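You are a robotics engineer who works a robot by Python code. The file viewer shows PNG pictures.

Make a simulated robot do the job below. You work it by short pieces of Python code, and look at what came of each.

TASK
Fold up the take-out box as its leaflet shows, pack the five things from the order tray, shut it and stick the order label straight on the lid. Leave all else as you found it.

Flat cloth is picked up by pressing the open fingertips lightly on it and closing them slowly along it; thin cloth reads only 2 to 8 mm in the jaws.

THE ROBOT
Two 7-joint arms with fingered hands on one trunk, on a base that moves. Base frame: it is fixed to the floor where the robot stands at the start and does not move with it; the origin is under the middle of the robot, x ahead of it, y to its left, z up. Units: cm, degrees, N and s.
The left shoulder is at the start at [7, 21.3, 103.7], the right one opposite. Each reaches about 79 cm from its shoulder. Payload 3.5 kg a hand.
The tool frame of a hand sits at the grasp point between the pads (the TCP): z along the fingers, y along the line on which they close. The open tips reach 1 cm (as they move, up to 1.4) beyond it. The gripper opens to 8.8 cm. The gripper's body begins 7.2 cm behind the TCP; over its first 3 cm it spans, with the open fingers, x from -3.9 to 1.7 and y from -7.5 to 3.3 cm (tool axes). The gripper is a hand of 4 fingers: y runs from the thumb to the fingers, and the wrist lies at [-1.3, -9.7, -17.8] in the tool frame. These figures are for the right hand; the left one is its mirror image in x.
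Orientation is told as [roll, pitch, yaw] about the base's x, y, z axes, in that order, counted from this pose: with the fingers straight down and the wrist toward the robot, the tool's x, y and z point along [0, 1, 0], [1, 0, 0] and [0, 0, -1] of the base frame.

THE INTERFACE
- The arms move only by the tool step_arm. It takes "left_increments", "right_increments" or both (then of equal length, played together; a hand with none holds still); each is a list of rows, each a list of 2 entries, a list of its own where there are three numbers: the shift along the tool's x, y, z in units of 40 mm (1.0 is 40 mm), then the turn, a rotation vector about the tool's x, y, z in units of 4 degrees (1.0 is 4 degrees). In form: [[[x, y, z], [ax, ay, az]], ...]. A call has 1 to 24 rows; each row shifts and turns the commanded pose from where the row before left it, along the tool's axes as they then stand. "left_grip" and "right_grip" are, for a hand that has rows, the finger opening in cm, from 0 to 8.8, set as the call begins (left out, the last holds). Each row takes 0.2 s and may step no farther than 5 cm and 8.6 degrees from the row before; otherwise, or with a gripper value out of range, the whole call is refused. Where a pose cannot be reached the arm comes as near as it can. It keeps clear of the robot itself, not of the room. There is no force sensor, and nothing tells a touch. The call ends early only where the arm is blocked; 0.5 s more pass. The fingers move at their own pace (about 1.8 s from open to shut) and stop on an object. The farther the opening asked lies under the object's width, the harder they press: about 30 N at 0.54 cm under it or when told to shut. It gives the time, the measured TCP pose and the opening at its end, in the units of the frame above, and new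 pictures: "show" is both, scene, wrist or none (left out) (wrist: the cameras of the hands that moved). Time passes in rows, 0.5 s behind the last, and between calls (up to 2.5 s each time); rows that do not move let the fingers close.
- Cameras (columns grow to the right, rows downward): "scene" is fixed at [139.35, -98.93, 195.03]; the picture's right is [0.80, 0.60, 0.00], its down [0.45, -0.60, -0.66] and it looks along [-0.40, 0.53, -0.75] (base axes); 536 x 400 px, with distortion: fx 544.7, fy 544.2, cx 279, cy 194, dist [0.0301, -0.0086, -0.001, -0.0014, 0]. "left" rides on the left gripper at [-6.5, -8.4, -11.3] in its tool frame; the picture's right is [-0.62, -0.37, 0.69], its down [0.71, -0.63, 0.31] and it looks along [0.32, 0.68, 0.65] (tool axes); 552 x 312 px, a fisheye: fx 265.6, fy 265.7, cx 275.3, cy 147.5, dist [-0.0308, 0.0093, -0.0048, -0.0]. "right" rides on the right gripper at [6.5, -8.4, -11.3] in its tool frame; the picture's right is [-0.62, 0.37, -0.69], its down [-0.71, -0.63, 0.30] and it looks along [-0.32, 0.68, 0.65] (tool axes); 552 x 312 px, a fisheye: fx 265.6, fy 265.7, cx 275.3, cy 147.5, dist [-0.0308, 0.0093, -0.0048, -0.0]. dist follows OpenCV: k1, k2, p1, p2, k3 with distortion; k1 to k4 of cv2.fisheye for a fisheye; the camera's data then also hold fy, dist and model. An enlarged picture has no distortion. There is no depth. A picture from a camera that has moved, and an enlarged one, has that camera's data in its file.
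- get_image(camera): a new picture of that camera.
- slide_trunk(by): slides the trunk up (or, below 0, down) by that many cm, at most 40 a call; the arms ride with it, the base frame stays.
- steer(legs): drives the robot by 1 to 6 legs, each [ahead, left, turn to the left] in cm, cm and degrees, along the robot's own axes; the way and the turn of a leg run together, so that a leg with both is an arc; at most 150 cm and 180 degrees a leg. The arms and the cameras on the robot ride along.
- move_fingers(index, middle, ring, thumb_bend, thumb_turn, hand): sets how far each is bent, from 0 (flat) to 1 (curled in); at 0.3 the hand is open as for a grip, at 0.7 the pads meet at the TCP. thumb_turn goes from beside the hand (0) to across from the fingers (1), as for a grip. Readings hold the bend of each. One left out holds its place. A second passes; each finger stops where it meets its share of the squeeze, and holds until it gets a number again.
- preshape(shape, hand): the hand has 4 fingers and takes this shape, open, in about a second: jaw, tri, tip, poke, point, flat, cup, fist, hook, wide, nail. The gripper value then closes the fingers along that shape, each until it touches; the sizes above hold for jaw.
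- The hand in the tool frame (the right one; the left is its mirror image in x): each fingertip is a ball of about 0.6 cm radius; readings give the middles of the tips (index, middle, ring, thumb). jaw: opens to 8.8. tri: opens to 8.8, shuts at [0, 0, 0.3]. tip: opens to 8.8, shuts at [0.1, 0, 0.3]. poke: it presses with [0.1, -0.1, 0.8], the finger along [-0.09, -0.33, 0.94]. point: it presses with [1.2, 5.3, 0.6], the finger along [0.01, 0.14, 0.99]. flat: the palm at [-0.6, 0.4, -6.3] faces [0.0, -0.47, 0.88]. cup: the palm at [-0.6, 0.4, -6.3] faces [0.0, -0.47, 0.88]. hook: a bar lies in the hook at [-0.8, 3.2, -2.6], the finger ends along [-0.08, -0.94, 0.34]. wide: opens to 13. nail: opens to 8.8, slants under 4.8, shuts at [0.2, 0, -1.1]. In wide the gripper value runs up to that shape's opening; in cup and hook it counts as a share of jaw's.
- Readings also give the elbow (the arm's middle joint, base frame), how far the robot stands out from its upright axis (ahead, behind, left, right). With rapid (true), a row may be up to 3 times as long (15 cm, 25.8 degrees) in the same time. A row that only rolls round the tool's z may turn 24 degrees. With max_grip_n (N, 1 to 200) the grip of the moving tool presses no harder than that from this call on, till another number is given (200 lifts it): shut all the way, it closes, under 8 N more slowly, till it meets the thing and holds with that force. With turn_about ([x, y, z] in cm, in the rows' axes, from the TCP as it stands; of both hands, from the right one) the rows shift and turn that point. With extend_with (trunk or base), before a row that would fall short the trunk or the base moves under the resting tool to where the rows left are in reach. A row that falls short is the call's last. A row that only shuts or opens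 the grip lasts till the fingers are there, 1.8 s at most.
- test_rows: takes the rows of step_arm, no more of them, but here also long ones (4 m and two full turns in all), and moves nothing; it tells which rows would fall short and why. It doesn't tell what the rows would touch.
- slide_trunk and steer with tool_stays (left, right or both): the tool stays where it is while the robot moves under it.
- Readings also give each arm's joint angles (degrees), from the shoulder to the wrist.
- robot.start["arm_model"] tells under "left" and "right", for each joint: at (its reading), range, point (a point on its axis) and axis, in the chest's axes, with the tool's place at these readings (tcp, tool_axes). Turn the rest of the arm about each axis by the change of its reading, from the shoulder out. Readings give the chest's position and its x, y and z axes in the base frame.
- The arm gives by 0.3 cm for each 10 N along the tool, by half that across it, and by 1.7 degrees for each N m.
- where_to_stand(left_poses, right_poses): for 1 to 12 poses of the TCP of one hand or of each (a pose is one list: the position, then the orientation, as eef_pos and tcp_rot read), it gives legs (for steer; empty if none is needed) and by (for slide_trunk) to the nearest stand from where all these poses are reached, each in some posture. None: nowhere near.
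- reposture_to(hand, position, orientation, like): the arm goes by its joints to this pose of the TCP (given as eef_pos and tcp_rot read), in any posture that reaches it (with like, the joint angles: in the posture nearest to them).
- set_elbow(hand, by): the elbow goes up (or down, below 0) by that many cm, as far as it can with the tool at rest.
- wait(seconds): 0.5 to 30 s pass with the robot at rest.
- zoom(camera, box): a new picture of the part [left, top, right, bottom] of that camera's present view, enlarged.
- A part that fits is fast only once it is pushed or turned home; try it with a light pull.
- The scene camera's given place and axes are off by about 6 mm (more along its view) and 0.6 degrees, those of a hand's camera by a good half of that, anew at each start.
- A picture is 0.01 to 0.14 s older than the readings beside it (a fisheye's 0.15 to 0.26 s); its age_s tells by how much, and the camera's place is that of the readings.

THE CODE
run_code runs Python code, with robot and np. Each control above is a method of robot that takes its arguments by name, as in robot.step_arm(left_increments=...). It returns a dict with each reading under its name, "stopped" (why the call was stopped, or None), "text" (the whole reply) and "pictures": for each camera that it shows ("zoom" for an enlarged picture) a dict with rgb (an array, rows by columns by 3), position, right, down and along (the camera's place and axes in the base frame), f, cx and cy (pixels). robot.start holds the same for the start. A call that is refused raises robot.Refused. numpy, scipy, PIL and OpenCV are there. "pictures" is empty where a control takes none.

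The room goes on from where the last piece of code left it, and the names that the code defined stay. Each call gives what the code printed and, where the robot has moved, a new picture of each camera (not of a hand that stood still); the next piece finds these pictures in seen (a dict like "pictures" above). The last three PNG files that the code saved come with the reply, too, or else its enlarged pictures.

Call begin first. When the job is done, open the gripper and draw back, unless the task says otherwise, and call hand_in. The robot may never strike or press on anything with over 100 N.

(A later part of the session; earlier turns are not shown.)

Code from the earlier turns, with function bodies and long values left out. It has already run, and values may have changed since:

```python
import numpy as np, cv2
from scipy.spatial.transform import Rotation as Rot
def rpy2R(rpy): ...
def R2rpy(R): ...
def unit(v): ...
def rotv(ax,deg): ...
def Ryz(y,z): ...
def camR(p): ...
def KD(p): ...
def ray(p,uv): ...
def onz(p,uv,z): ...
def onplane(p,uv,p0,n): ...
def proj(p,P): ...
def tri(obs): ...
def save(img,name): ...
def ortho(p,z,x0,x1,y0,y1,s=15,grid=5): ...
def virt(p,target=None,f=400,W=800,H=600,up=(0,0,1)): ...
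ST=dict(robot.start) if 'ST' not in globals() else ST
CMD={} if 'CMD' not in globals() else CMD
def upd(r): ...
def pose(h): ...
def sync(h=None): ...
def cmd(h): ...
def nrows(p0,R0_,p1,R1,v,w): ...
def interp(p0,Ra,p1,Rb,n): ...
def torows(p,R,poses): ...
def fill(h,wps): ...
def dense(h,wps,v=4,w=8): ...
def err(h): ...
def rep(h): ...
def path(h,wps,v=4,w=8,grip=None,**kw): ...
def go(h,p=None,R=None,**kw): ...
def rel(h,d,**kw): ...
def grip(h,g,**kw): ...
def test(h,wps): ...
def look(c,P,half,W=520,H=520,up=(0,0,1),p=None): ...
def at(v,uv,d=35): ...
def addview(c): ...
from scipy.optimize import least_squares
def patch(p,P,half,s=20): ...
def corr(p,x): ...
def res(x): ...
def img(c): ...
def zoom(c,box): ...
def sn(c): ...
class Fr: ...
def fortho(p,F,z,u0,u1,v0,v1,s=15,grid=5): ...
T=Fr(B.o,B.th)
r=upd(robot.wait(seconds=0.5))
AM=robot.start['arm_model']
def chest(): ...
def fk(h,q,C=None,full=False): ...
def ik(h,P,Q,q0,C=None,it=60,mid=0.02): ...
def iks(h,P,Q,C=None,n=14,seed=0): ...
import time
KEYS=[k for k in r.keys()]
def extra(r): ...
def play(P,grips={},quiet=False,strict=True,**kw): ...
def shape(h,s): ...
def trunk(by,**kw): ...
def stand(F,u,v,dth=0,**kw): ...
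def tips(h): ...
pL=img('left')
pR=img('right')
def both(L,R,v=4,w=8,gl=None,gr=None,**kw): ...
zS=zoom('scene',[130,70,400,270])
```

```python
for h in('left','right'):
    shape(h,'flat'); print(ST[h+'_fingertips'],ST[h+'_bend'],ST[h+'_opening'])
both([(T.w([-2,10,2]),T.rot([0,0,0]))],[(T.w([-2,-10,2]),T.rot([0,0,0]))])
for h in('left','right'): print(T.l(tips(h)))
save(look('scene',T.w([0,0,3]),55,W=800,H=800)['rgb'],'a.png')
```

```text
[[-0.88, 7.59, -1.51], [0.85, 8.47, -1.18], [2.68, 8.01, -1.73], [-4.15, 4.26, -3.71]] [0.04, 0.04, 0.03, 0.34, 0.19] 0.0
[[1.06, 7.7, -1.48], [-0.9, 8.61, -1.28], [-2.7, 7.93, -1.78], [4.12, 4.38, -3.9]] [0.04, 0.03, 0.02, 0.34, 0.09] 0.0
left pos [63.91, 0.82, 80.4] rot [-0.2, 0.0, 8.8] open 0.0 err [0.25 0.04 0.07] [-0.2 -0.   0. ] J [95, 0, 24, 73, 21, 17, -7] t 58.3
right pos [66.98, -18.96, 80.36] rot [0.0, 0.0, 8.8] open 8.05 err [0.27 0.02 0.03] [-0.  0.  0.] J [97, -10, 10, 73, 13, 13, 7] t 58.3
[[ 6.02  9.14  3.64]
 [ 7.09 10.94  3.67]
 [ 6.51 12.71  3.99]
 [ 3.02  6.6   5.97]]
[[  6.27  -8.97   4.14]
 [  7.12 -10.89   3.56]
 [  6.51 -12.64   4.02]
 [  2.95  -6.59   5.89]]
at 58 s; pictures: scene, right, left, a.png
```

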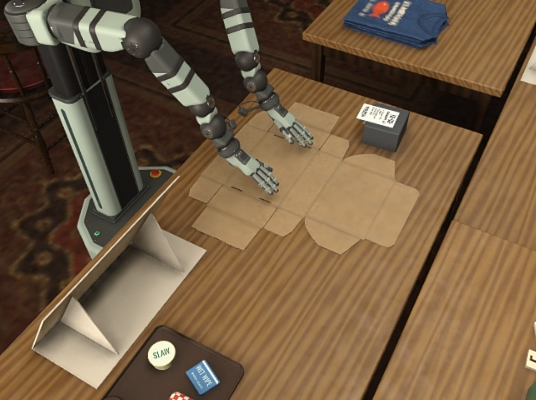

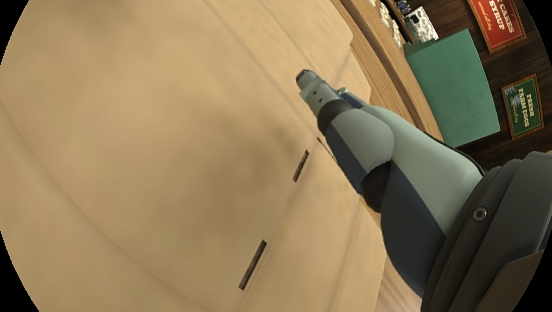

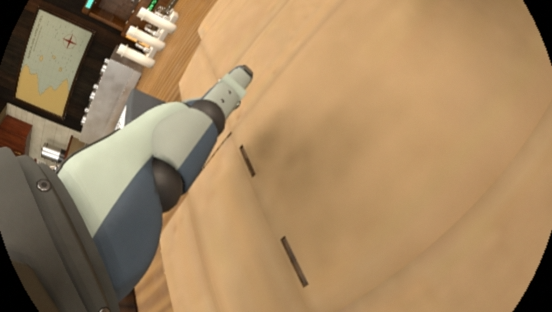

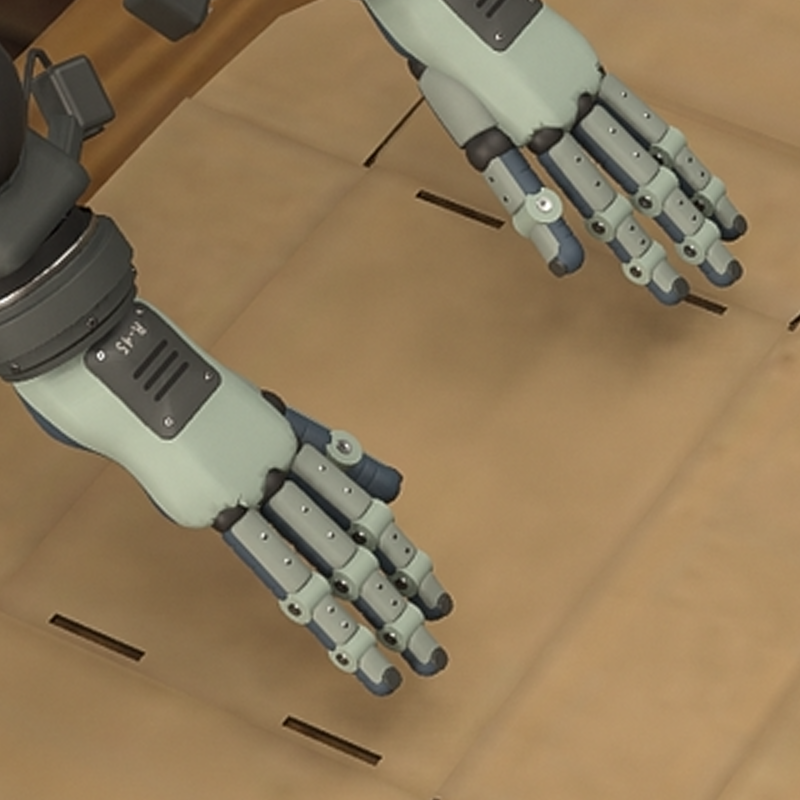

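```python
for z in (0,-0.8,-1.3):
    both([T.w([-2,10,z])],[T.w([-2,-10,z])],quiet=True,v=1)
    for h in('left','right'): print(z,h,err(h),np.round(T.l(tips(h))[:,2]-0.6,2),ST[h+'_bend'])
both([T.w([-5,10,-1.3])],[T.w([-5,-10,-1.3])],v=0.8)
for h in('left','right'): print(np.round(T.l(tips(h)),2).tolist(),ST[h+'_bend'])
zS=zoom('scene',[130,70,400,270])
save(fortho(zS,T,0,-40,36,-45,48,s=9),'a.png')
```

```text
0 left (array([ 0.23, -0.13,  0.11]), array([-0.2, -0. ,  0. ])) [1.08 1.11 1.43 3.41] [0.03, 0.0, 0.0, 0.32, 0.0]
0 right (array([ 0.14,  0.15, -0.02]), array([-0.,  0.,  0.])) [1.49 0.91 1.37 3.24] [0.01, 0.0, 0.0, 0.7, 0.0]
-0.8 left (array([ 0.43, -0.13, -0.07]), array([-0.1, -0. ,  0. ])) [0.1  0.13 0.46 2.43] [0.03, 0.0, 0.0, 0.32, 0.0]
-0.8 right (array([0.11, 0.02, 0.04]), array([-0.,  0.,  0.])) [0.75 0.17 0.63 2.5 ] [0.01, 0.0, 0.0, 0.7, 0.0]
-1.3 left (array([ 0.19, -0.01, -0.05]), array([-0.1, -0.2,  0. ])) [-0.28 -0.23  0.    1.96] [0.01, 0.0, 0.0, 0.32, 0.0]
-1.3 right (array([0.1 , 0.03, 0.1 ]), array([ 0. , -0.1, -0.1])) [ 0.32 -0.08  0.2   2.07] [0.01, 0.0, 0.0, 0.7, 0.0]
left pos [60.94, 0.37, 77.02] rot [-0.1, -0.1, 8.8] open 0.0 err [ 0.24  0.04 -0.01] [-0.1 -0.1  0. ] J [91, 0, 23, 76, 20, 23, -5] t 62.1
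right pos [63.73, -19.45, 77.13] rot [0.0, -0.1, 8.8] open 8.05 err [-0.02 -0.01  0.1 ] [ 0.  -0.1  0. ] J [94, -11, 10, 76, 14, 20, 8] t 62.1
[[3.26, 9.08, 0.61], [4.2, 11.0, 0.39], [3.5, 12.71, 0.63], [0.01, 6.61, 2.59]] [0.0, 0.0, 0.0, 0.32, 0.0]
[[2.98, -8.96, 0.92], [3.89, -10.95, 0.52], [3.22, -12.63, 0.8], [-0.35, -6.58, 2.67]] [0.01, 0.0, 0.0, 0.7, 0.0]
at 62 s; pictures: scene, right, left, a.png
```

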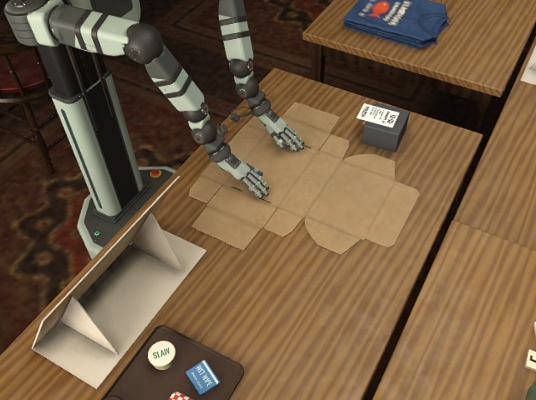

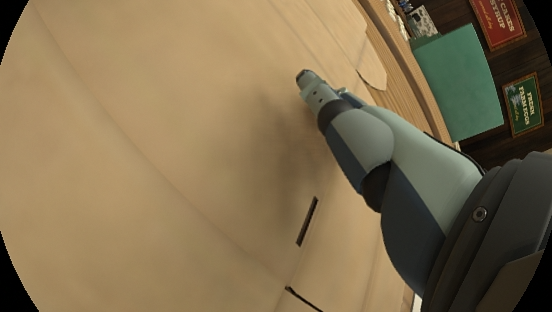

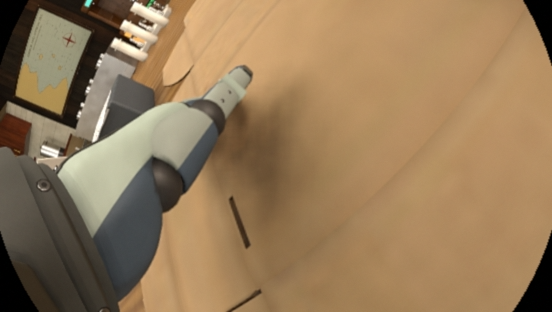

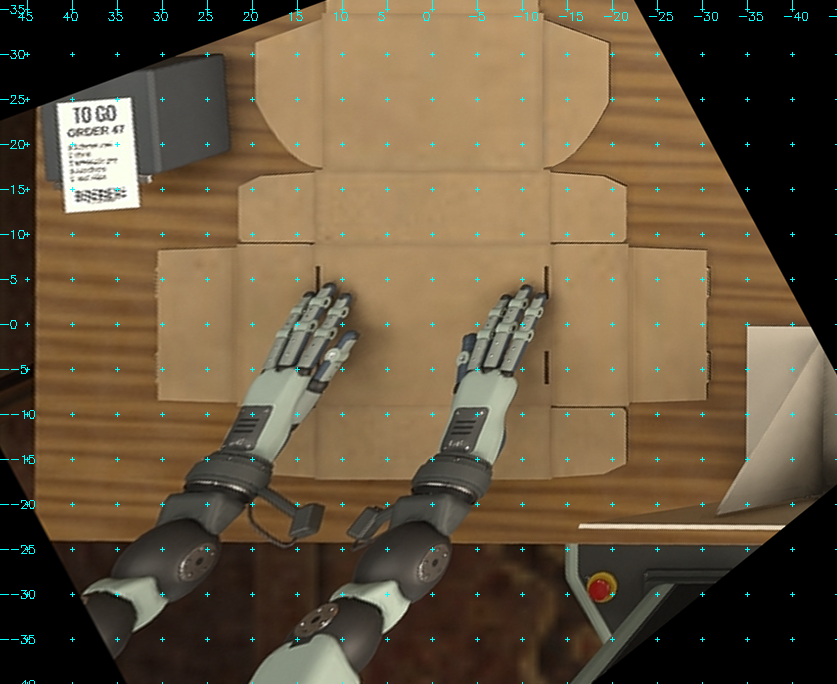

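```python
for z in (-1.7,-2.1):
    both([T.w([-5,10,z])],[T.w([-5,-10,z])],quiet=True,v=1)
    for h in('left','right'): print(z,h,err(h),np.round(T.l(tips(h))[:,2]-0.6,2),ST[h+'_bend'])
both([T.w([-8,10,-2.1])],[T.w([-8,-10,-2.1])],v=0.8)
for h in('left','right'): print(np.round(T.l(tips(h)),2).tolist(),ST[h+'_bend'])
zS=zoom('scene',[130,70,400,270])
save(fortho(zS,T,0,-40,36,-45,48,s=9),'a.png')
```

```text
-1.7 left (array([ 0.19, -0.06,  0.17]), array([-0. , -0.6, -0.1])) [-0.32 -0.35 -0.12  1.82] [0.0, 0.0, 0.0, 0.32, 0.0]
-1.7 right (array([ 0.05, -0.09,  0.23]), array([ 0.2, -0.4,  0.1])) [ 0.1  -0.23 -0.03  1.83] [0.01, 0.0, 0.0, 0.7, 0.0]
-2.1 left (array([ 0.37, -0.02,  0.35]), array([ 0.3, -1.2,  0.1])) [-0.05 -0.26 -0.24  1.63] [0.0, 0.0, 0.0, 0.32, 0.0]
-2.1 right (array([ 0.05, -0.09,  0.37]), array([ 0.3, -1. ,  0.1])) [-0.08 -0.33 -0.2   1.62] [0.01, 0.0, 0.0, 0.7, 0.0]
left pos [58.23, -0.17, 76.67] rot [0.0, -1.4, 8.8] open 0.0 err [ 0.5  -0.04  0.44] [ 0.2 -1.4  0. ] J [92, 0, 23, 83, 21, 30, -3] t 64.8
right pos [61.08, -19.92, 76.73] rot [0.1, -1.0, 8.9] open 8.05 err [ 0.3  -0.02  0.5 ] [ 0.3 -1.   0.1] J [94, -11, 10, 83, 16, 27, 10] t 64.8
[[0.48, 8.93, 0.43], [1.44, 10.82, 0.33], [0.69, 12.59, 0.47], [-2.84, 6.48, 2.35]] [0.0, 0.0, 0.0, 0.32, 0.0]
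[[0.33, -9.08, 0.59], [1.33, -10.92, 0.31], [0.57, -12.7, 0.71], [-3.1, -6.63, 2.35]] [0.01, 0.0, 0.0, 0.7, 0.0]
at 65 s; pictures: scene, right, left, a.png
```

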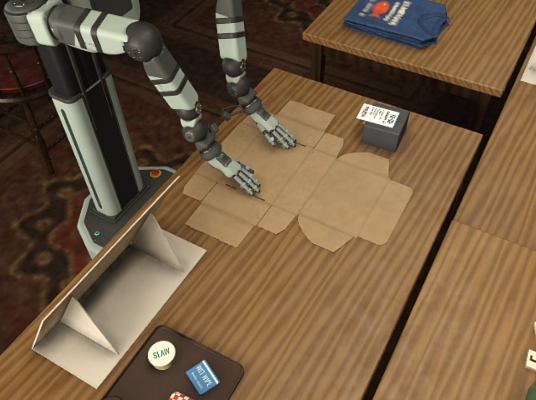

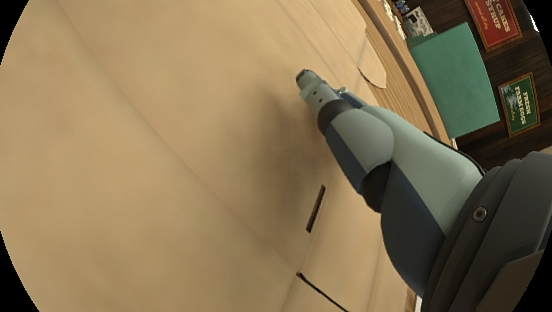

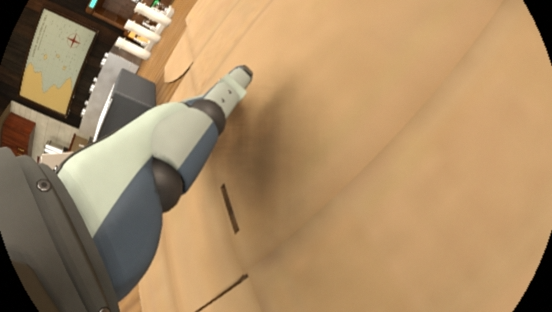

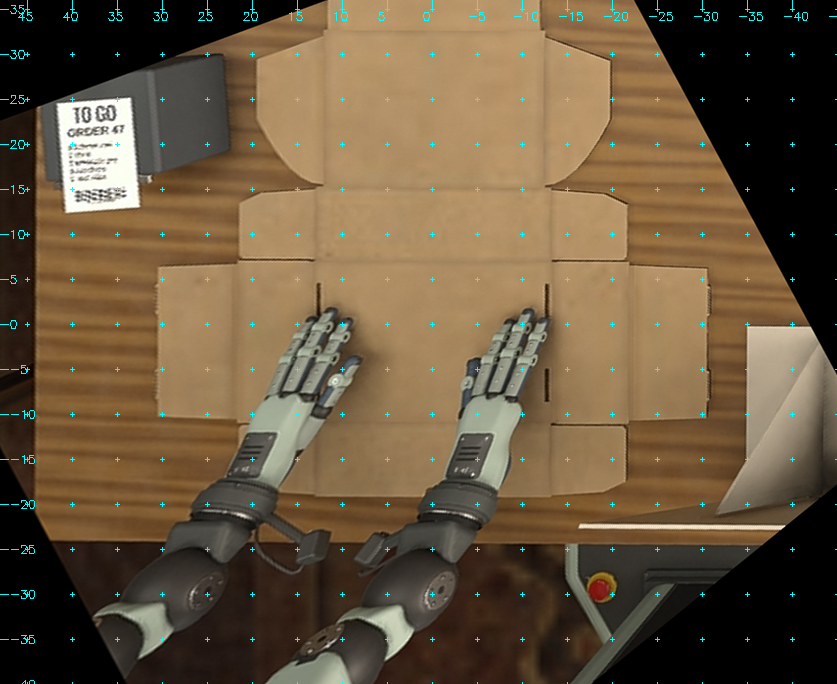

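```python
both([T.w([-20,10,-2.1])],[T.w([-20,-10,-2.1])],v=1.0)
both([T.w([-20,10,8])],[T.w([-20,-10,8])],v=3)
zS=zoom('scene',[130,70,400,270])
save(fortho(zS,T,0,-40,36,-45,48,s=11),'a.png')
```

```text
left pos [46.4, -1.91, 76.79] rot [0.0, -1.6, 8.8] open 8.05 err [0.53 0.05 0.56] [ 0.2 -1.6  0. ] J [90, 0, 26, 105, 34, 52, 11] t 67.7
right pos [49.41, -21.6, 76.72] rot [0.0, -1.8, 9.0] open 8.05 err [0.49 0.13 0.49] [ 0.3 -1.8  0.2] J [93, -10, 18, 105, 32, 49, 21] t 67.7
left pos [45.77, -2.17, 86.33] rot [-0.1, 0.1, 8.8] open 8.05 err [-0.1  -0.21  0.  ] [-0.1  0.1  0. ] J [106, 4, 34, 122, 46, 46, 21] t 69.6
right pos [49.0, -21.72, 86.41] rot [0.0, 0.0, 9.0] open 8.05 err [0.08 0.01 0.08] [-0.   0.   0.2] J [111, -8, 26, 122, 37, 43, 27] t 69.6
at 70 s; pictures: scene, right, left, a.png
```

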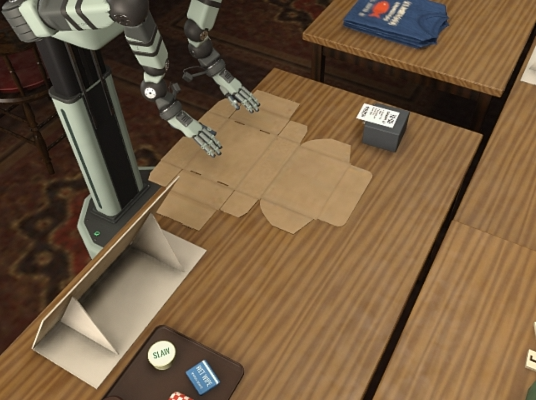

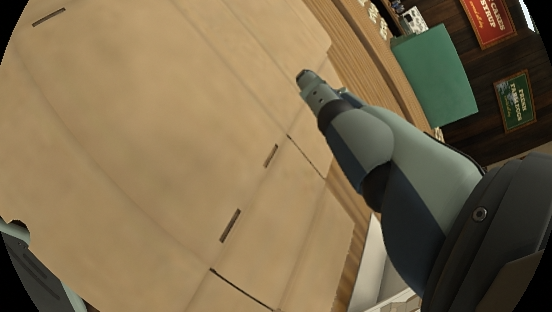

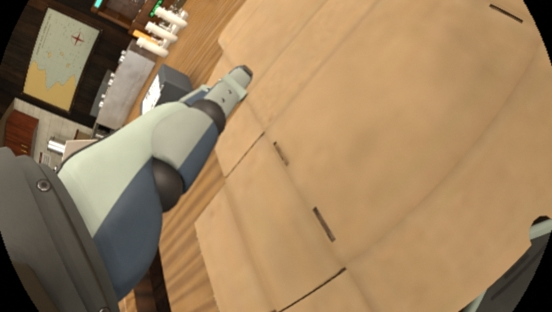

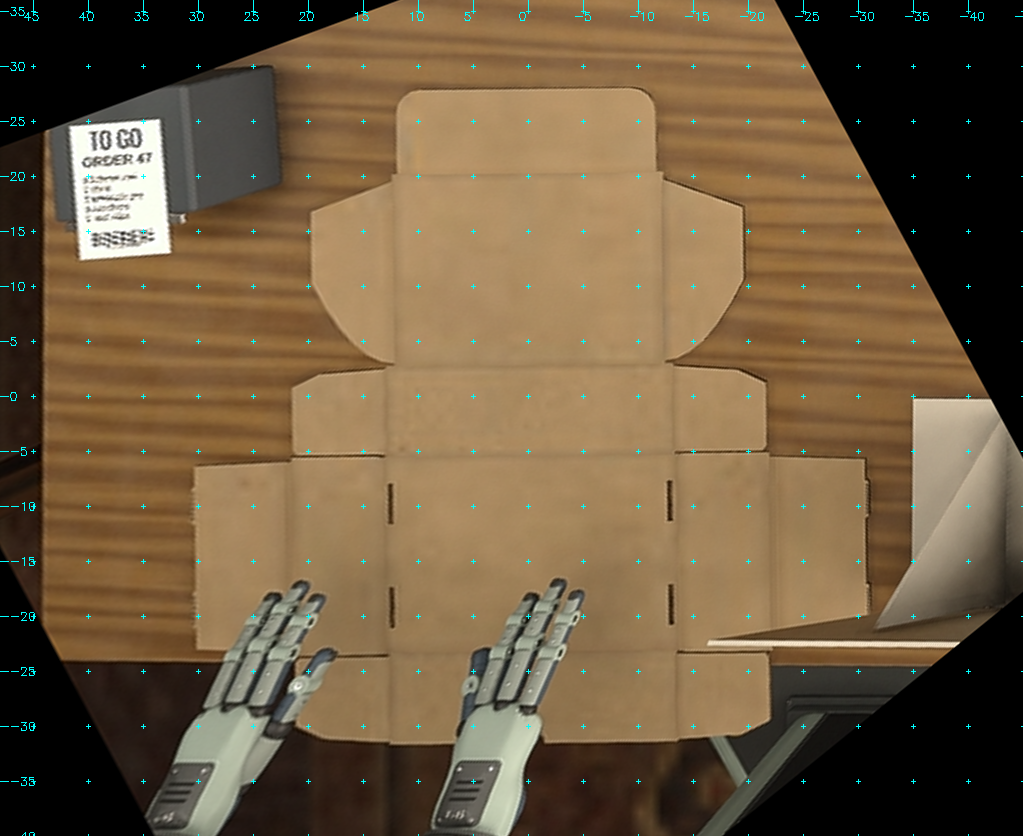

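```python
src4=r'''
def mir(P): return [(u,-v) for u,v in P]
_ear=[(9.2,13.05),(9.2,21.55),(15.35,21.55),(16.55,19),(17.05,13.05)]
_dust=[(17.4,12.2),(17.7,14),(19.3,16.2),(22,18.3),(24.8,19.7),(31.3,19.7),(34,12.2)]
PAN={'base':(None,None,None,[(-9,-13.3),(9,-13.3),(9,13.3),(-9,13.3)]),
'F':('base',(-9,0),(-1,0),[(-9,-13.05),(-9,13.05),(-17.15,13.05),(-17.15,-13.05)]),
'K':('base',(9,0),(1,0),[(9,-13.05),(9,13.05),(17.15,13.05),(17.15,-13.05)]),
'L':('K',(17.15,0),(1,0),[(17.15,-12.2),(17.15,12.2),(34.6,12.2),(34.6,-12.2)]),
'T':('L',(34.6,0),(1,0),[(34.6,-11.8),(34.6,11.8),(40.3,11.8),(41.7,11.2),(42.3,9.8),(42.3,-9.8),(41.7,-11.2),(40.3,-11.8)])}
for n,s in(('l',1),('r',-1)):
    f=(lambda P:P) if s>0 else mir
    PAN['F'+n]=('F',(0,13.05*s),(0,s),f([(-u,v) for u,v in _ear]))
    PAN['K'+n]=('K',(0,13.05*s),(0,s),f(_ear))
    PAN['D'+n]=('L',(0,12.2*s),(0,s),f(_dust))
    PAN['S'+n]=('base',(0,13.3*s),(0,s),f([(-9,13.3),(9,13.3),(9,21.7),(-9,21.7)]))
    PAN['G'+n]=('S'+n,(0,21.7*s),(0,s),f([(-8.6,21.7),(8.6,21.7),(8.6,22.35),(-8.6,22.35)]))
    PAN['I'+n]=('G'+n,(0,22.35*s),(0,s),f([(-8.6,22.35),(8.6,22.35),(8.3,30.45),(-8.3,30.45)]))
def pT(n,A):
    par,h,d,_=PAN[n]
    if par is None: return np.eye(3),np.zeros(3)
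    Rp,tp=pT(par,A); h=np.array([h[0],h[1],0.]); ax=np.cross([d[0],d[1],0],[0,0,1.])
    R=rotv(ax,A.get(n,0)); return Rp@R, Rp@(h-R@h)+tp
def pp(n,A,uv,off=0):
    R,t=pT(n,A); uv=np.array(uv,float); return np.concatenate([uv,np.full(uv.shape[:-1]+(1,),off)],-1)@R.T+t
SLOTS=[(4.73,12.68),(-4.73,12.68),(4.73,-12.68),(-4.73,-12.68)]
def overlay(p,F,A,sc=1,col=(0,255,0),only=None):
    im=np.ascontiguousarray(p['rgb']).copy()
    if sc!=1: im=cv2.resize(im,None,fx=sc,fy=sc,interpolation=cv2.INTER_CUBIC)
    def seg(a,b,c):
        uv=(proj(p,F.w(np.linspace(a,b,12)))+.5)*sc-.5
        if np.abs(uv).max()<5000: cv2.polylines(im,[np.round(uv*16).astype(np.int32)],False,c,1,cv2.LINE_AA,4)
    for n in (only or PAN):
        P=pp(n,A,PAN[n][3])
        for i in range(len(P)): seg(P[i],P[(i+1)%len(P)],col)
    for u,v in SLOTS: seg(np.array([u-1.85,v,0]),np.array([u+1.85,v,0]),(255,0,255))
    return im
def fitbox(obs,F,A,free,pose_free=True):
    """obs: (pic,uv,panel,(u,v))"""
    def un(x):
        A2=dict(A); A2.update(zip(free,x[3:])); return Fr(F.o+[x[0],x[1],0],F.th+x[2]),A2
    def r(x):
        F2,A2=un(x); return np.r_[np.ravel([(proj(p,F2.w(pp(n,A2,q)))[0]-uv)/p['f']*500 for p,uv,n,q in obs]),x[:3]*(0.1 if pose_free else 100)]
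    s=least_squares(r,np.r_[0,0,0,[A.get(k,0) for k in free]]); F2,A2=un(s.x)
    print(F2,'T:',np.round(T.l(F2.o)[:2],2),round(F2.th-T.th,2),{k:round(float(v),1) for k,v in A2.items()},'res',np.round(np.linalg.norm(s.fun[:-3].reshape(-1,2),axis=1),1))
    return F2,A2
'''
open('h4.py','w').write(src4); exec(src4)
def slotfit(p,F,show=False):
    """find dark slots near the expected places"""
    got=[]
    for u,v in SLOTS:
        im=fortho(p,F,0,u-4,u+4,v-2,v+2,s=20,grid=0).astype(np.float32).mean(2)
        Tm=np.ones((100,30),np.float32); Tm[13:87,11:19]=0
        m=cv2.matchTemplate(im,Tm,cv2.TM_CCOEFF_NORMED); _,mx,_,loc=cv2.minMaxLoc(m)
        if mx>0.55: got.append(((u,v),(u+4-(loc[1]+49.5)/20,v+2-(loc[0]+14.5)/20),round(mx,2)))
    a=np.array([g[0] for g in got]);b=np.array([g[1] for g in got]); ac=a-a.mean(0);bc=b-b.mean(0)
    th=np.degrees(np.arctan2((ac[:,0]*bc[:,1]-ac[:,1]*bc[:,0]).sum(),(ac*bc).sum()))
    t=b.mean(0)-rotv([0,0,1],th)[:2,:2]@a.mean(0); F2=Fr(F.w([t[0],t[1],0]),F.th+th)
    print([(np.round(g[1],2).tolist(),g[2]) for g in got],'T:',np.round(T.l(F2.o)[:2],2),round(F2.th-T.th,2)); return F2
B=slotfit(zS,Fr(T.w([-14.3,0,0]),T.th+.6)); A={}
save(overlay(zS,B,A,2),'a.png')
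def Cat(u,v,z,dth=0): return (np.r_[T.w([u,v,0])[:2],z],rotv([0,0,1],T.th+dth))
for ur in(-70,-80):
  for zc in(110,120):
    C=Cat(ur,0,zc)
    print(ur,zc)
    for h,tp,tl,rp in(('right',[-14.5,-3,-1.5],[-.9,8.6,-1.3],[0,-68,0]),('right',[-6,-3,5],[-.9,8.6,-1.3],[0,-60,0]),('left',[-1,4,0],[.9,8.5,-1.2],[0,0,-80])):
        R=B.rot(rp); P=B.w(tp)-R@tl; s=iks(h,P,R,C,n=8); print(' ',h,[(round(a),np.round(q).astype(int).tolist(),np.round(T.l(e)).tolist()) for a,q,e in s[:2]])
```

```text
[([4.66, 12.5], 0.91), ([-4.76, 12.46], 0.9), ([4.7, -12.9], 0.9), ([-4.76, -12.9], 0.91)] T: [-14.34  -0.21] 0.67
-70 110
  right [(10, [-6, 1, 116, 66, -74, -30, -154], [-65.0, -19.0, 2.0]), (4, [-3, 2, 111, 63, -80, -25, -150], [-64.0, -19.0, 2.0])]
  right [(5, [13, 12, 99, 88, -79, 6, -165], [-56.0, -25.0, 3.0]), (4, [14, 12, 98, 87, -80, 6, -165], [-56.0, -25.0, 3.0])]
  left [(56, [99, 33, 49, 84, 19, -25, -105], [-37.0, 36.0, 34.0]), (44, [87, 37, 74, 82, 40, -20, -119], [-38.0, 37.0, 30.0])]
-70 120
  right [(6, [30, -17, 3, 34, -4, 109, -21], [-51.0, -13.0, 16.0]), (6, [30, -17, 7, 34, 8, 109, -10], [-51.0, -12.0, 16.0])]
  right [(12, [7, -1, 112, 53, -72, -13, -146], [-59.0, -18.0, 13.0]), (10, [8, -1, 109, 51, -74, -11, -144], [-58.0, -18.0, 13.0])]
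  left [(50, [78, 30, 65, 69, 26, -23, -122], [-37.0, 34.0, 35.0]), (50, [85, 27, 47, 70, 10, -25, -109], [-36.0, 33.0, 37.0])]
-80 110
  right [(11, [10, -4, 116, 46, -73, -22, -143], [-67.0, -16.0, 3.0]), (8, [12, -4, 112, 44, -76, -18, -139], [-66.0, -16.0, 3.0])]
  right [(16, [24, 7, 105, 70, -68, 10, -152], [-60.0, -22.0, 5.0]), (16, [80, -7, 27, 81, 13, 99, -15], [-45.0, -16.0, 24.0])]
  left [(37, [90, 14, 47, 42, 15, -50, -104], [-44.0, 27.0, 30.0]), (34, [92, 11, 25, 41, -18, -49, -76], [-44.0, 26.0, 30.0])]
-80 120
  right []
  right [(8, [58, -15, 16, 48, 15, 88, -6], [-51.0, -13.0, 24.0]), (6, [23, -17, 134, 18, -59, -31, -139], [-61.0, -11.0, 17.0])]
  left []
at 70 s; pictures: a.png
```

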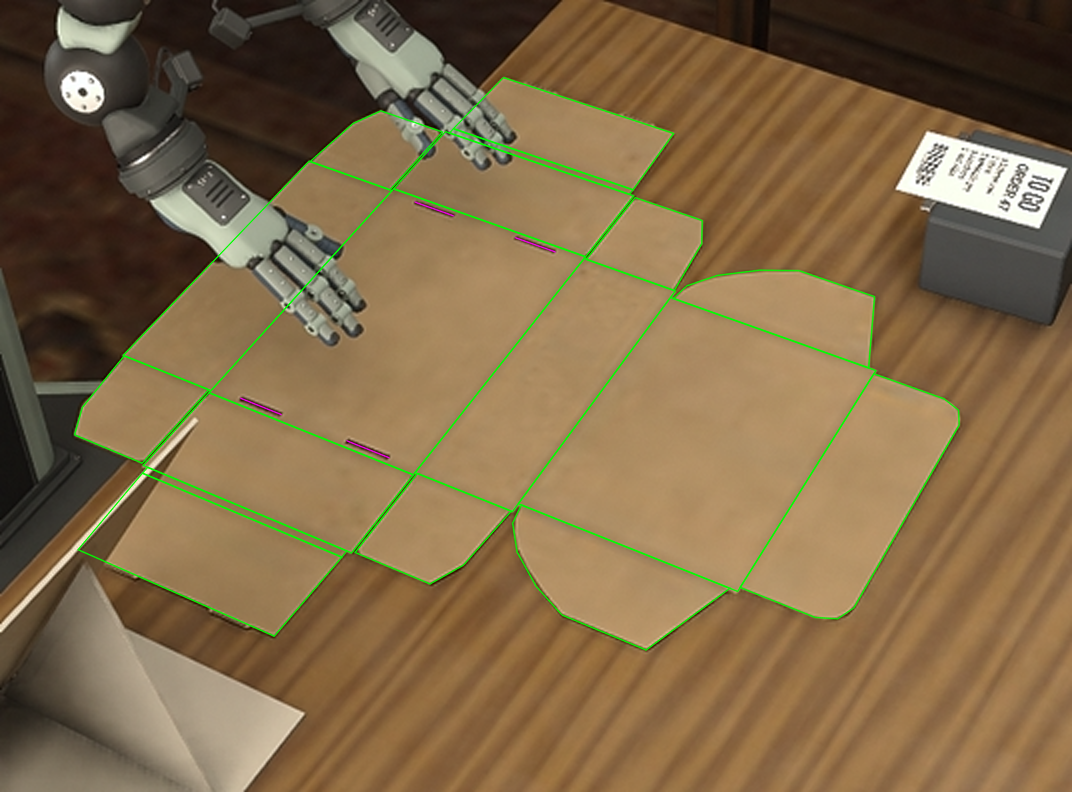

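```python
def track(h,poses,q0=None,C=None,verbose=True):
    q=np.array(ST[h+'_joint angles'] if q0 is None else q0,float); rg=np.array(AM[h]['range']); out=[]
    for P,Q in poses:
        q,e=ik(h,P,Q,q,C); out.append((q.copy(),e))
    if verbose:
        for (q,e) in out[::max(1,len(out)//5)]+[out[-1]]: print('  ',h,np.round(q).astype(int).tolist(),round(e,2),'elbow',np.round(T.l(fk(h,q,C,True)[2][3])).tolist())
    return out
def wallF(a,r=5.5,v=-4,pitch=None): return (B.w([-9-r*np.cos(np.radians(a)),v,r*np.sin(np.radians(a))-0.1]),B.rot([0,a-90 if pitch is None else pitch,0]))
Rr=B.rot([0,-55,0]); P0=B.w([-14.3,-4,-3.5])-Rr@[0,-3.1,0.2]
for ur,zc in((-74,112),(-77,110)):
    C=Cat(ur,0,zc); print(ur,zc)
    ps=interp(*cmd('right'),P0-B.R@[6,0,0],Rr,6)+[(P0,Rr)]+[wallF(a) for a in range(35,130,15)]
    track('right',ps,C=C)
    R=B.rot([0,0,-75]); track('left',interp(*cmd('left'),B.w([0,4,0])-R@[.9,8.5,-1.2],R,6),C=C)
```

```text
-74 112
   right [126, -2, 27, 115, 32, 32, 15] 0.0 elbow [-42.0, -19.0, 49.0]
   right [107, -21, 29, 119, 82, 56, 71] 0.04 elbow [-41.0, -9.0, 39.0]
   right [99, -21, 26, 114, 82, 66, 69] 7.54 elbow [-40.0, -9.0, 36.0]
   right [83, -5, 24, 104, 0, 113, -25] 0.28 elbow [-39.0, -18.0, 27.0]
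   right [92, 11, 39, 120, -3, 101, -43] 0.0 elbow [-38.0, -25.0, 32.0]
   right [31, 20, 129, 115, -4, 90, -130] 0.02 elbow [-51.0, -29.0, 10.0]
   right [38, -2, 145, 88, -25, 109, -170] 1.15 elbow [-47.0, -18.0, 12.0]
   right [46, -7, 145, 71, -25, 113, -170] 3.79 elbow [-45.0, -16.0, 15.0]
   left [121, 14, 33, 104, 25, 16, -19] 0.0 elbow [-41.0, 27.0, 47.0]
   left [119, 17, 29, 101, 14, 12, -36] 0.0 elbow [-41.0, 29.0, 45.0]
   left [116, 19, 26, 97, 5, 4, -50] 0.01 elbow [-41.0, 30.0, 44.0]
   left [112, 19, 24, 90, -3, -5, -62] 0.01 elbow [-40.0, 30.0, 42.0]
   left [107, 18, 23, 81, -9, -17, -72] 0.01 elbow [-39.0, 30.0, 40.0]
   left [102, 17, 22, 71, -14, -29, -79] 0.01 elbow [-39.0, 29.0, 37.0]
   left [102, 17, 22, 71, -14, -29, -79] 0.01 elbow [-39.0, 29.0, 37.0]
-77 110
   right [128, -1, 26, 109, 29, 26, 10] 0.01 elbow [-45.0, -19.0, 48.0]
   right [113, -15, 30, 117, 68, 56, 52] 0.01 elbow [-43.0, -12.0, 41.0]
   right [102, -21, 26, 113, 82, 65, 68] 6.02 elbow [-43.0, -9.0, 35.0]
   right [75, 7, 50, 99, 53, 113, 2] 0.01 elbow [-42.0, -23.0, 22.0]
   right [84, 20, 62, 117, 36, 96, -28] 0.0 elbow [-42.0, -29.0, 27.0]
   right [31, 11, 145, 110, 27, 90, -116] 0.01 elbow [-53.0, -25.0, 8.0]
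   right [44, -4, 145, 81, -25, 108, -170] 2.04 elbow [-48.0, -18.0, 12.0]
   right [52, -9, 145, 64, -25, 112, -170] 4.84 elbow [-46.0, -15.0, 16.0]
   left [122, 13, 33, 98, 25, 9, -21] 0.0 elbow [-44.0, 27.0, 45.0]
   left [119, 16, 30, 95, 15, 5, -36] 0.01 elbow [-44.0, 28.0, 44.0]
   left [116, 18, 28, 90, 6, -2, -50] 0.01 elbow [-43.0, 29.0, 42.0]
   left [112, 18, 26, 82, -2, -12, -61] 0.01 elbow [-43.0, 29.0, 40.0]
   left [107, 17, 24, 73, -8, -23, -70] 0.01 elbow [-42.0, 29.0, 37.0]
   left [100, 15, 24, 61, -13, -36, -77] 0.01 elbow [-41.0, 28.0, 34.0]
   left [100, 15, 24, 61, -13, -36, -77] 0.01 elbow [-41.0, 28.0, 34.0]
at 70 s; pictures: none, as the robot has not moved
```

```python
def ik(h,P,Q,q0,C=None,it=80,ns=12):
    q=np.array(q0,float); rg=np.array(AM[h]['range']); lo,hi=rg[:,0]+2,rg[:,1]-2; mid=rg.mean(1); hw=(rg[:,1]-rg[:,0])/2
    for k in range(it):
        p,R,pts,axs=fk(h,q,C,True)
        e=np.r_[P-p,20*Rot.from_matrix(Q@R.T).as_rotvec()]
        if np.linalg.norm(e)<0.02 and k>=ns: break
        J=np.vstack([np.cross(axs,p-pts).T,20*axs.T]); Jf=J.copy()
        for _ in range(3):
            dq=np.degrees(Jf.T@np.linalg.solve(Jf@Jf.T+1.0*np.eye(6),e))
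            bad=((q<=lo)&(dq<0))|((q>=hi)&(dq>0))
            if not bad.any(): break
            Jf[:,bad]=0
        if k<ns:
            n=np.linalg.svd(J)[2][-1]; x=(q-mid)/hw; g=-(x**3)/hw*1500; dq+=n*np.clip(n@g,-4,4)
        dq*=min(1,15/max(1e-9,np.abs(dq).max())); q=np.clip(q+dq,lo,hi)
    return q,float(np.linalg.norm(e))
rel('left',[0,0,14],quiet=True); rel('right',[0,0,14],quiet=True)
stand(T,-74,0); trunk(-8)
shape('right','jaw'); grip('right',5)
print(ST['right_fingertips'])
ps=[(P0-B.R@[6,0,0],Rr),(P0,Rr)]+[wallF(a) for a in range(35,130,15)]
test('right',ps)
R=B.rot([0,0,-75]); test('left',[(B.w([0,4,0])-R@[.9,8.5,-1.2],R)])
track('right',dense('right',ps));
```

```text
[] None [-5.76, -20.06, 8.6] [-73.79  -0.02]
[] None [-5.77, -19.99, 114.11]
right pos [36.84, -23.38, 92.52] rot [0.0, 0.0, 9.0] open 4.98 err [ 0.24  0.07 -0.08] [0. 0. 0.] J [143, 2, 36, 136, 38, 21, 25] t 78.4
[[0.55, 3.11, 0.41], [-0.87, 3.13, 0.26], [-2.29, 3.18, -0.03], [-0.11, -3.11, 0.27]]
right hand would fall short: row 1, 2, 3, 4, 5 (row 1: the arm would meet the robot's body; short by 12.5 cm and 42.0 degrees; another posture of the arm reaches the last pose; with extend_with the robot looks for a place from which the rows are in reach)
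right fingertips at the last pose, as now bent (base frame): [[50.3, -15.1, 80.6], [50.5, -16.5, 80.6], [51.0, -17.9, 80.8], [45.4, -16.5, 84.2]]
every row is in reach
left fingertips at the last pose, as now bent (base frame): [[50.6, -7.6, 79.2], [52.5, -7.6, 78.7], [54.0, -6.1, 79.1], [47.0, -5.6, 81.0]]
   right [131, 1, 44, 138, 58, 36, 38] 0.0 elbow [-43.0, -20.0, 53.0]
   right [104, -21, 29, 122, 82, 61, 71] 6.74 elbow [-40.0, -9.0, 40.0]
   right [79, -7, 23, 99, 0, 113, -23] 0.04 elbow [-39.0, -17.0, 28.0]
   right [83, 21, 55, 118, 15, 93, -43] 0.0 elbow [-39.0, -30.0, 31.0]
   right [25, 10, 143, 109, 10, 91, -133] 0.0 elbow [-53.0, -25.0, 10.0]
   right [40, -5, 145, 78, -25, 109, -170] 2.35 elbow [-46.0, -17.0, 15.0]
   right [44, -7, 145, 70, -25, 111, -170] 3.73 elbow [-45.0, -16.0, 17.0]
at 78 s; pictures: scene, right, left
```

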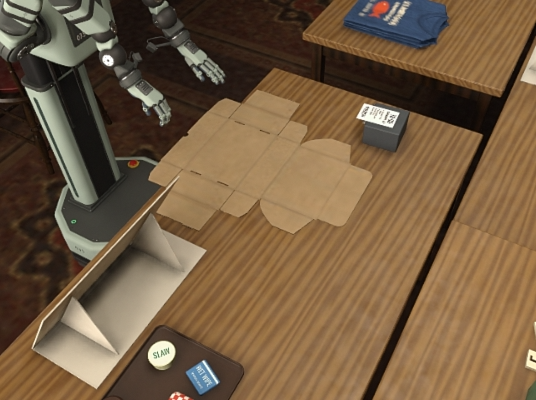

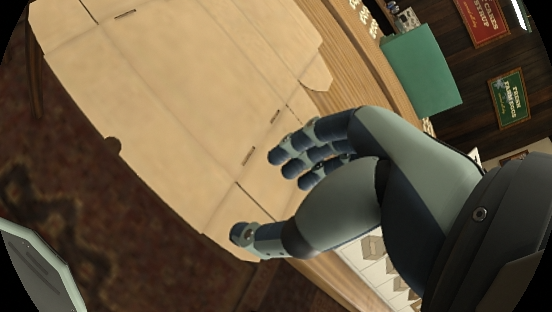

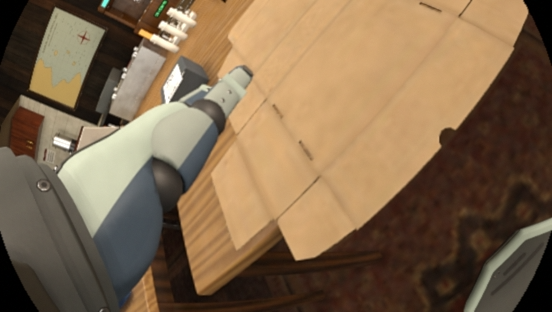

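```python
src5=r'''
_M={}
for _h in('left','right'):
    m=AM[_h]; ax=np.array([unit(a) for a in m['axis']]); K=np.array([[[0,-a[2],a[1]],[a[2],0,-a[0]],[-a[1],a[0],0]] for a in ax])
    _M[_h]=(ax,K,K@K,np.array(m['point']),np.array(m['at']),np.array(m['tcp']),np.array(m['tool_axes']).T,np.array(m['range']))
def vfk(h,q):
    ax,K,K2,pt,at,tcp,TA,rg=_M[h]; N=len(q); R=np.tile(np.eye(3),(N,1,1)); t=np.zeros((N,3)); pts=np.zeros((N,7,3)); axs=np.zeros((N,7,3))
    d=np.radians(q-at); s=np.sin(d); c=1-np.cos(d)
    for i in range(7):
        pts[:,i]=R@pt[i]+t; axs[:,i]=R@ax[i]
        Ri=np.eye(3)+s[:,i,None,None]*K[i]+c[:,i,None,None]*K2[i]
        t=t+np.einsum('nij,nj->ni',R,pt[i]-Ri@pt[i]); R=R@Ri
    return R@tcp+t,R@TA,pts,axs
def vik(h,P,Q,q,it=25,ns=12):
    rg=_M[h][7]; lo,hi=rg[:,0]+2,rg[:,1]-2; mid=rg.mean(1); hw=(rg[:,1]-rg[:,0])/2; q=q.copy()
    for k in range(it):
        p,R,pts,axs=vfk(h,q)
        e=np.c_[P-p,20*Rot.from_matrix(Q@R.transpose(0,2,1)).as_rotvec()]
        J=np.concatenate([np.cross(axs,p[:,None]-pts),20*axs],2).transpose(0,2,1); Jf=J.copy()
        for _ in range(2):
            dq=np.degrees(np.einsum('nji,nj->ni',Jf,np.linalg.solve(Jf@Jf.transpose(0,2,1)+np.eye(6),e[...,None])[...,0]))
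            bad=((q<=lo)&(dq<0))|((q>=hi)&(dq>0)); Jf=Jf*(~bad)[:,None,:]
        if k<ns:
            n=np.linalg.svd(J)[2][:,-1]; x=(q-mid)/hw; g=-(x**3)/hw*1500; dq+=n*np.clip((n*g).sum(1),-3,3)[:,None]
        dq*=np.minimum(1,15/np.maximum(1e-9,np.abs(dq).max(1)))[:,None]; q=np.clip(q+dq,lo,hi)
    return q,np.linalg.norm(e,axis=1),pts
def seq(poses,v=6,w=15):
    out=[poses[0]]
    for a,b in zip(poses[:-1],poses[1:]): out+=interp(a[0],a[1],b[0],b[1],nrows(a[0],a[1],b[0],b[1],v,w))
    return out
def stands(jobs,us,vs,zs,ths=(0,),top=6,q0=None):
    G=np.array([(u,v,z,t) for u in us for v in vs for z in zs for t in ths],float); N=len(G)
    cp=np.array([np.r_[T.w([u,v,0])[:2],z] for u,v,z,t in G]); cR=np.array([rotv([0,0,1],T.th+t) for t in G[:,3]])
    worst=np.full(N,999.); info={}
    for h,poses in jobs.items():
        rg=_M[h][7]; q=np.tile((q0 or {}).get(h,[105.,10,10,90,10,20,0]),(N,1)).astype(float); ps=seq(poses); mg=np.full(N,999.); Qs=[]; El=[]
        P,Q=ps[0]; p0,R0_,_,_=vfk(h,q)
        Pl=np.einsum('nji,nj->ni',cR,P-cp); Ql=cR.transpose(0,2,1)@Q; rv=Rot.from_matrix(R0_.transpose(0,2,1)@Ql).as_rotvec()
        for f in np.linspace(.15,1,7): q,e,pts=vik(h,p0+(Pl-p0)*f,R0_@Rot.from_rotvec(rv*f).as_matrix(),q,it=8,ns=6)
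        for P,Q in ps:
            qp=q; q,e,pts=vik(h,np.einsum('nji,nj->ni',cR,P-cp),cR.transpose(0,2,1)@Q,q,it=12,ns=6)
            m=np.minimum(q-rg[:,0],rg[:,1]-q); m[:,3]=np.minimum(m[:,3],(q[:,3]-2)*0.6); m=m.min(1)-10*e
            w=pts[:,5]; m=np.minimum(m,(np.hypot(np.maximum(w[:,0]-12,0),np.maximum(np.abs(w[:,1])-16,0))-6)*3)
            m=np.minimum(m,60-np.abs(q-qp).max(1))
            mg=np.minimum(mg,m); Qs.append(q); El.append(cp+np.einsum('nij,nj->ni',cR,pts[:,3]))
        info[h]=(mg,np.array(Qs),np.array(El)); worst=np.minimum(worst,mg)
    for i in np.argsort(-worst)[:top]:
        print(G[i].tolist(),'margin %.0f'%worst[i],*['| %s %.0f %s->%s elb %s'%(h[0],m[i],np.round(Q[0,i]).astype(int).tolist(),np.round(Q[-1,i]).astype(int).tolist(),np.round(T.l(E[np.argmin(E[:,i,2]),i])).astype(int).tolist()) for h,(m,Q,E) in info.items()])
    return G,worst,info
'''
open('h5.py','w').write(src5); exec(src5)
t0=time.time()
for yl in(-50,-75):
    R=B.rot([0,0,yl])
    stands({'right':ps,'left':[(B.w([0,4,0])-R@[.9,8.5,-1.2],R)]},range(-92,-69,4),range(-5,26,5),range(98,124,5),top=4)
print(time.time()-t0)
```

```text
[-80.0, 25.0, 98.0, 0.0] margin 8 | r 8 [53, 76, 66, 131, -76, 26, -139]->[110, 7, 11, 29, 48, -74, -51] elb [-63, -23, 13] | l 8 [105, -15, 56, 48, 32, -20, -56]->[105, -15, 56, 48, 32, -20, -56] elb [-46, 36, 25]
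[-80.0, 15.0, 123.0, 0.0] margin 6 | r 6 [66, -2, -4, 83, -9, 109, -6]->[78, -1, 7, 16, 14, -59, -13] elb [-47, -5, 30] | l 14 [73, -9, 42, 33, 10, -14, -68]->[73, -9, 42, 33, 10, -14, -68] elb [-46, 30, 34]
[-80.0, 10.0, 123.0, 0.0] margin 5 | r 5 [66, -4, 5, 83, -1, 108, -7]->[76, -6, 1, 11, 5, -62, 0] elb [-47, -9, 30] | l 23 [77, 0, 42, 45, 7, -11, -70]->[77, 0, 42, 45, 7, -11, -70] elb [-45, 30, 36]
[-84.0, 15.0, 103.0, 0.0] margin 4 | r 4 [107, 2, 3, 122, 6, 107, 2]->[95, -1, 0, 11, 0, -82, 0] elb [-48, -6, 25] | l 20 [100, -3, 50, 51, 23, -21, -63]->[100, -3, 50, 51, 23, -21, -63] elb [-48, 33, 28]
[-80.0, 5.0, 118.0, 0.0] margin 3 | r 3 [73, -1, 21, 93, 17, 112, -5]->[85, -12, 11, 19, 26, -61, -13] elb [-46, -14, 28] | l 5 [71, -1, 39, 11, 0, -54, -88]->[71, -1, 39, 11, 0, -54, -88] elb [-46, 24, 28]
[-84.0, 10.0, 103.0, 0.0] margin 2 | r 2 [103, 9, 20, 121, 17, 108, -5]->[95, -5, 0, 11, 0, -81, 5] elb [-48, -8, 25] | l 4 [88, -5, 35, 15, 0, -60, -74]->[88, -5, 35, 15, 0, -60, -74] elb [-49, 26, 20]
[-80.0, 10.0, 118.0, 0.0] margin 2 | r 2 [75, 0, 11, 96, 9, 113, -3]->[88, -6, 17, 27, 31, -55, -23] elb [-45, -10, 30] | l 3 [74, -4, 37, 18, 0, -47, -84]->[74, -4, 37, 18, 0, -47, -84] elb [-47, 25, 27]
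[-80.0, 15.0, 98.0, 0.0] margin 2 | r 2 [114, 11, 11, 136, 18, 113, 3]->[119, 0, 10, 48, 25, -67, -20] elb [-46, -12, 29] | l 22 [105, -1, 41, 46, 8, -46, -73]->[105, -1, 41, 46, 8, -46, -73] elb [-44, 34, 25]
4.747146368026733
at 78 s; pictures: none, as the robot has not moved
```

```python
TH=np.array([-0.1,-3.1,0.27])
def tp(P,rpy,tl,F=None):
    F=F or B; R=F.rot(rpy); return (F.w(P)-R@np.array(tl,float),R)
def arcF(a,r=5.3,off=0.8,v=-6):
    c,s=np.cos(np.radians(a)),np.sin(np.radians(a)); return [-9-r*c-off*s,v,r*s-off*c]
def pitF(a): return np.interp(a,[50,120],[-45,-28])
psR=[tp([-20,-6,-4.3],[0,-45,0],TH),tp([-14.3,-6,-4.3],[0,-45,0],TH),tp([-14.3,-6,-0.5],[0,-45,0],TH)]+[tp(arcF(a),[0,pitF(a),0],TH) for a in range(30,131,10)]
FL=np.array([.9,8.5,-1.2]); FR=FL*[-1,1,1]
psL=[tp([0,3,0.5],[0,0,-70],FL)]
G=stands({'right':psR,'left':psL},range(-92,-69,3),range(0,21,5),range(98,127,4),top=6)
```

```text
[-83.0, 5.0, 102.0, 0.0] margin 19 | r 19 [102, 19, 36, 124, 25, 96, -15]->[107, 28, 63, 96, 38, 46, -34] elb [-48, -24, 28] | l 26 [102, 6, 34, 46, -1, -46, -71]->[102, 6, 34, 46, -1, -46, -71] elb [-47, 28, 27]
[-83.0, 10.0, 106.0, 0.0] margin 18 | r 18 [105, 2, 7, 120, -2, 97, -10]->[108, 33, 50, 98, 21, 45, -40] elb [-47, -12, 33] | l 20 [94, -2, 35, 35, 1, -45, -70]->[94, -2, 35, 35, 1, -45, -70] elb [-47, 29, 27]
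[-83.0, 10.0, 102.0, 0.0] margin 18 | r 18 [113, 6, 11, 126, 3, 95, -10]->[111, 35, 54, 99, 29, 42, -39] elb [-52, -26, 32] | l 23 [100, 0, 37, 40, 3, -46, -70]->[100, 0, 37, 40, 3, -46, -70] elb [-47, 30, 26]
[-83.0, 5.0, 106.0, 0.0] margin 17 | r 17 [98, 12, 29, 118, 19, 98, -13]->[103, 27, 58, 95, 30, 48, -36] elb [-47, -21, 30] | l 24 [96, 5, 33, 41, -3, -45, -71]->[96, 5, 33, 41, -3, -45, -71] elb [-47, 27, 29]
[-83.0, 0.0, 98.0, 0.0] margin 17 | r 17 [90, 27, 64, 125, 34, 98, -33]->[97, 24, 87, 91, 54, 51, -39] elb [-50, -33, 13] | l 29 [108, 12, 30, 50, -5, -50, -70]->[108, 12, 30, 50, -5, -50, -70] elb [-48, 26, 26]
[-83.0, 5.0, 110.0, 0.0] margin 17 | r 17 [93, 6, 23, 111, 11, 98, -12]->[99, 25, 54, 92, 23, 50, -39] elb [-47, -18, 31] | l 19 [89, 3, 32, 34, -5, -45, -72]->[89, 3, 32, 34, -5, -45, -72] elb [-47, 26, 29]
at 78 s; pictures: none, as the robot has not moved
```

```python
play({'left':dense('left',[cmd('left')[0]+T.R@[6,0,4]]),'right':dense('right',[cmd('right')[0]+T.R@[6,0,4]])},quiet=True)
stand(T,-81,7); trunk(-9)
path('left',[tp([0,3,8],[0,0,-70],FL),tp([0,3,2],[0,0,-70],FL)])
print(B.l(tips('left')))
wp=[tp([-22,-6,8],[0,-35,0],TH),psR[0]]
test('right',wp+psR[1:])
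```

```text
[] None [-14.34, -13.96, 8.3] [-81.34   7.32]
[] None [-14.09, -14.2, 105.2]
left pos [47.82, -1.14, 79.11] rot [0.1, 0.2, -60.5] open 8.05 err [ 0.24  0.13 -0.02] [0.2 0.  0.1] J [104, 8, 35, 55, 2, -38, -72] t 86.7
[[-1.69  2.83  2.92]
 [ 0.42  2.74  2.38]
 [ 1.88  3.93  2.69]
 [-5.06  5.1   4.65]]
right hand would fall short: row 1, 2, 3, 4, 5, 6, 10 (row 1: the arm would meet the robot's body; short by 0.5 cm and 5.0 degrees; another posture of the arm reaches the last pose; with extend_with the robot looks for a place from which the rows are in reach)
right fingertips at the last pose, as now bent (base frame): [[53.3, -16.7, 85.8], [53.5, -18.1, 85.9], [53.6, -19.5, 86.2], [47.9, -18.1, 82.9]]
at 87 s; pictures: scene, right, left
```

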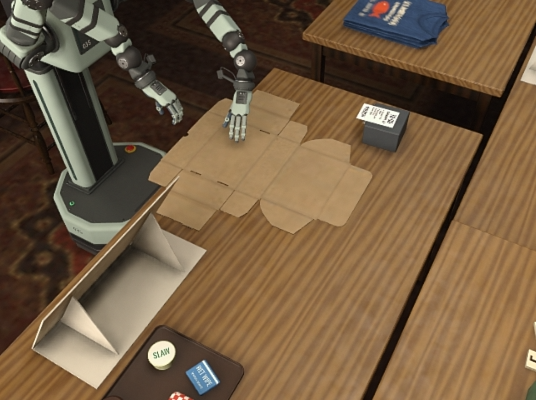

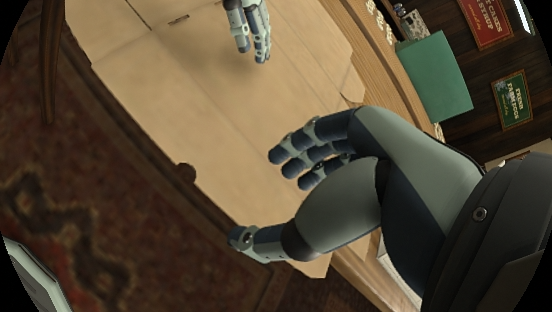

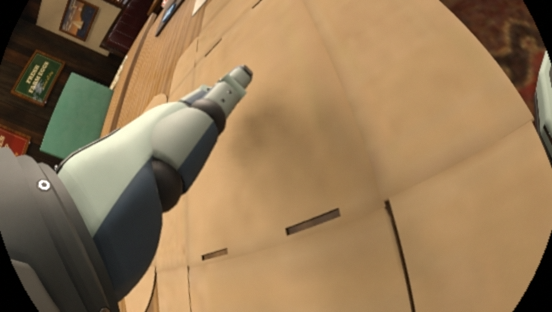

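```python
path('left',[tp([2,3,2],[0,0,-85],FL)])
print(B.l(tips('left')), B.l(img('left')['position'])); rep('right')
for yw,v in((0,-6),(10,-6),(0,-8),(-10,-6)):
    psR=[tp([-19,v,4],[0,-35,yw],TH),tp([-19,v,-1],[0,-42,yw],TH),tp([-17,v,-4.3],[0,-45,yw],TH),tp([-14.3,v,-4.3],[0,-45,yw],TH),tp([-14.3,v,-0.5],[0,-45,yw],TH)]+[tp(arcF(a,v=v),[0,pitF(a),yw],TH) for a in range(30,131,20)]
    print(yw,v); test('right',psR)
```

```text
>> ['left hand out of reach, approached as far as the arm can: row 2 (row 2: the arm is stretched; short by 1.5 cm and 5.0 degrees)']
STOPPED None
left pos [50.45, -0.3, 79.18] rot [0.1, 0.2, -70.3] open 8.05 err [-1.07 -0.41  0.05] [ 0.2 -0.   5.3] J [90, -1, 35, 20, -2, -63, -78] t 87.8
Traceback (most recent call last):
  File "code30", line 2, in <module>
    path('left',[tp([2,3,2],[0,0,-85],FL)])
    ~~~~^^^^^^^^^^^^^^^^^^^^^^^^^^^^^^^^^^^
  File "code17", line 22, in play
    if strict: raise RuntimeError('stopped')
               ^^^^^^^^^^^^^^^^^^^^^^^^^^^^^
RuntimeError: stopped
at 88 s; pictures: scene, left
```

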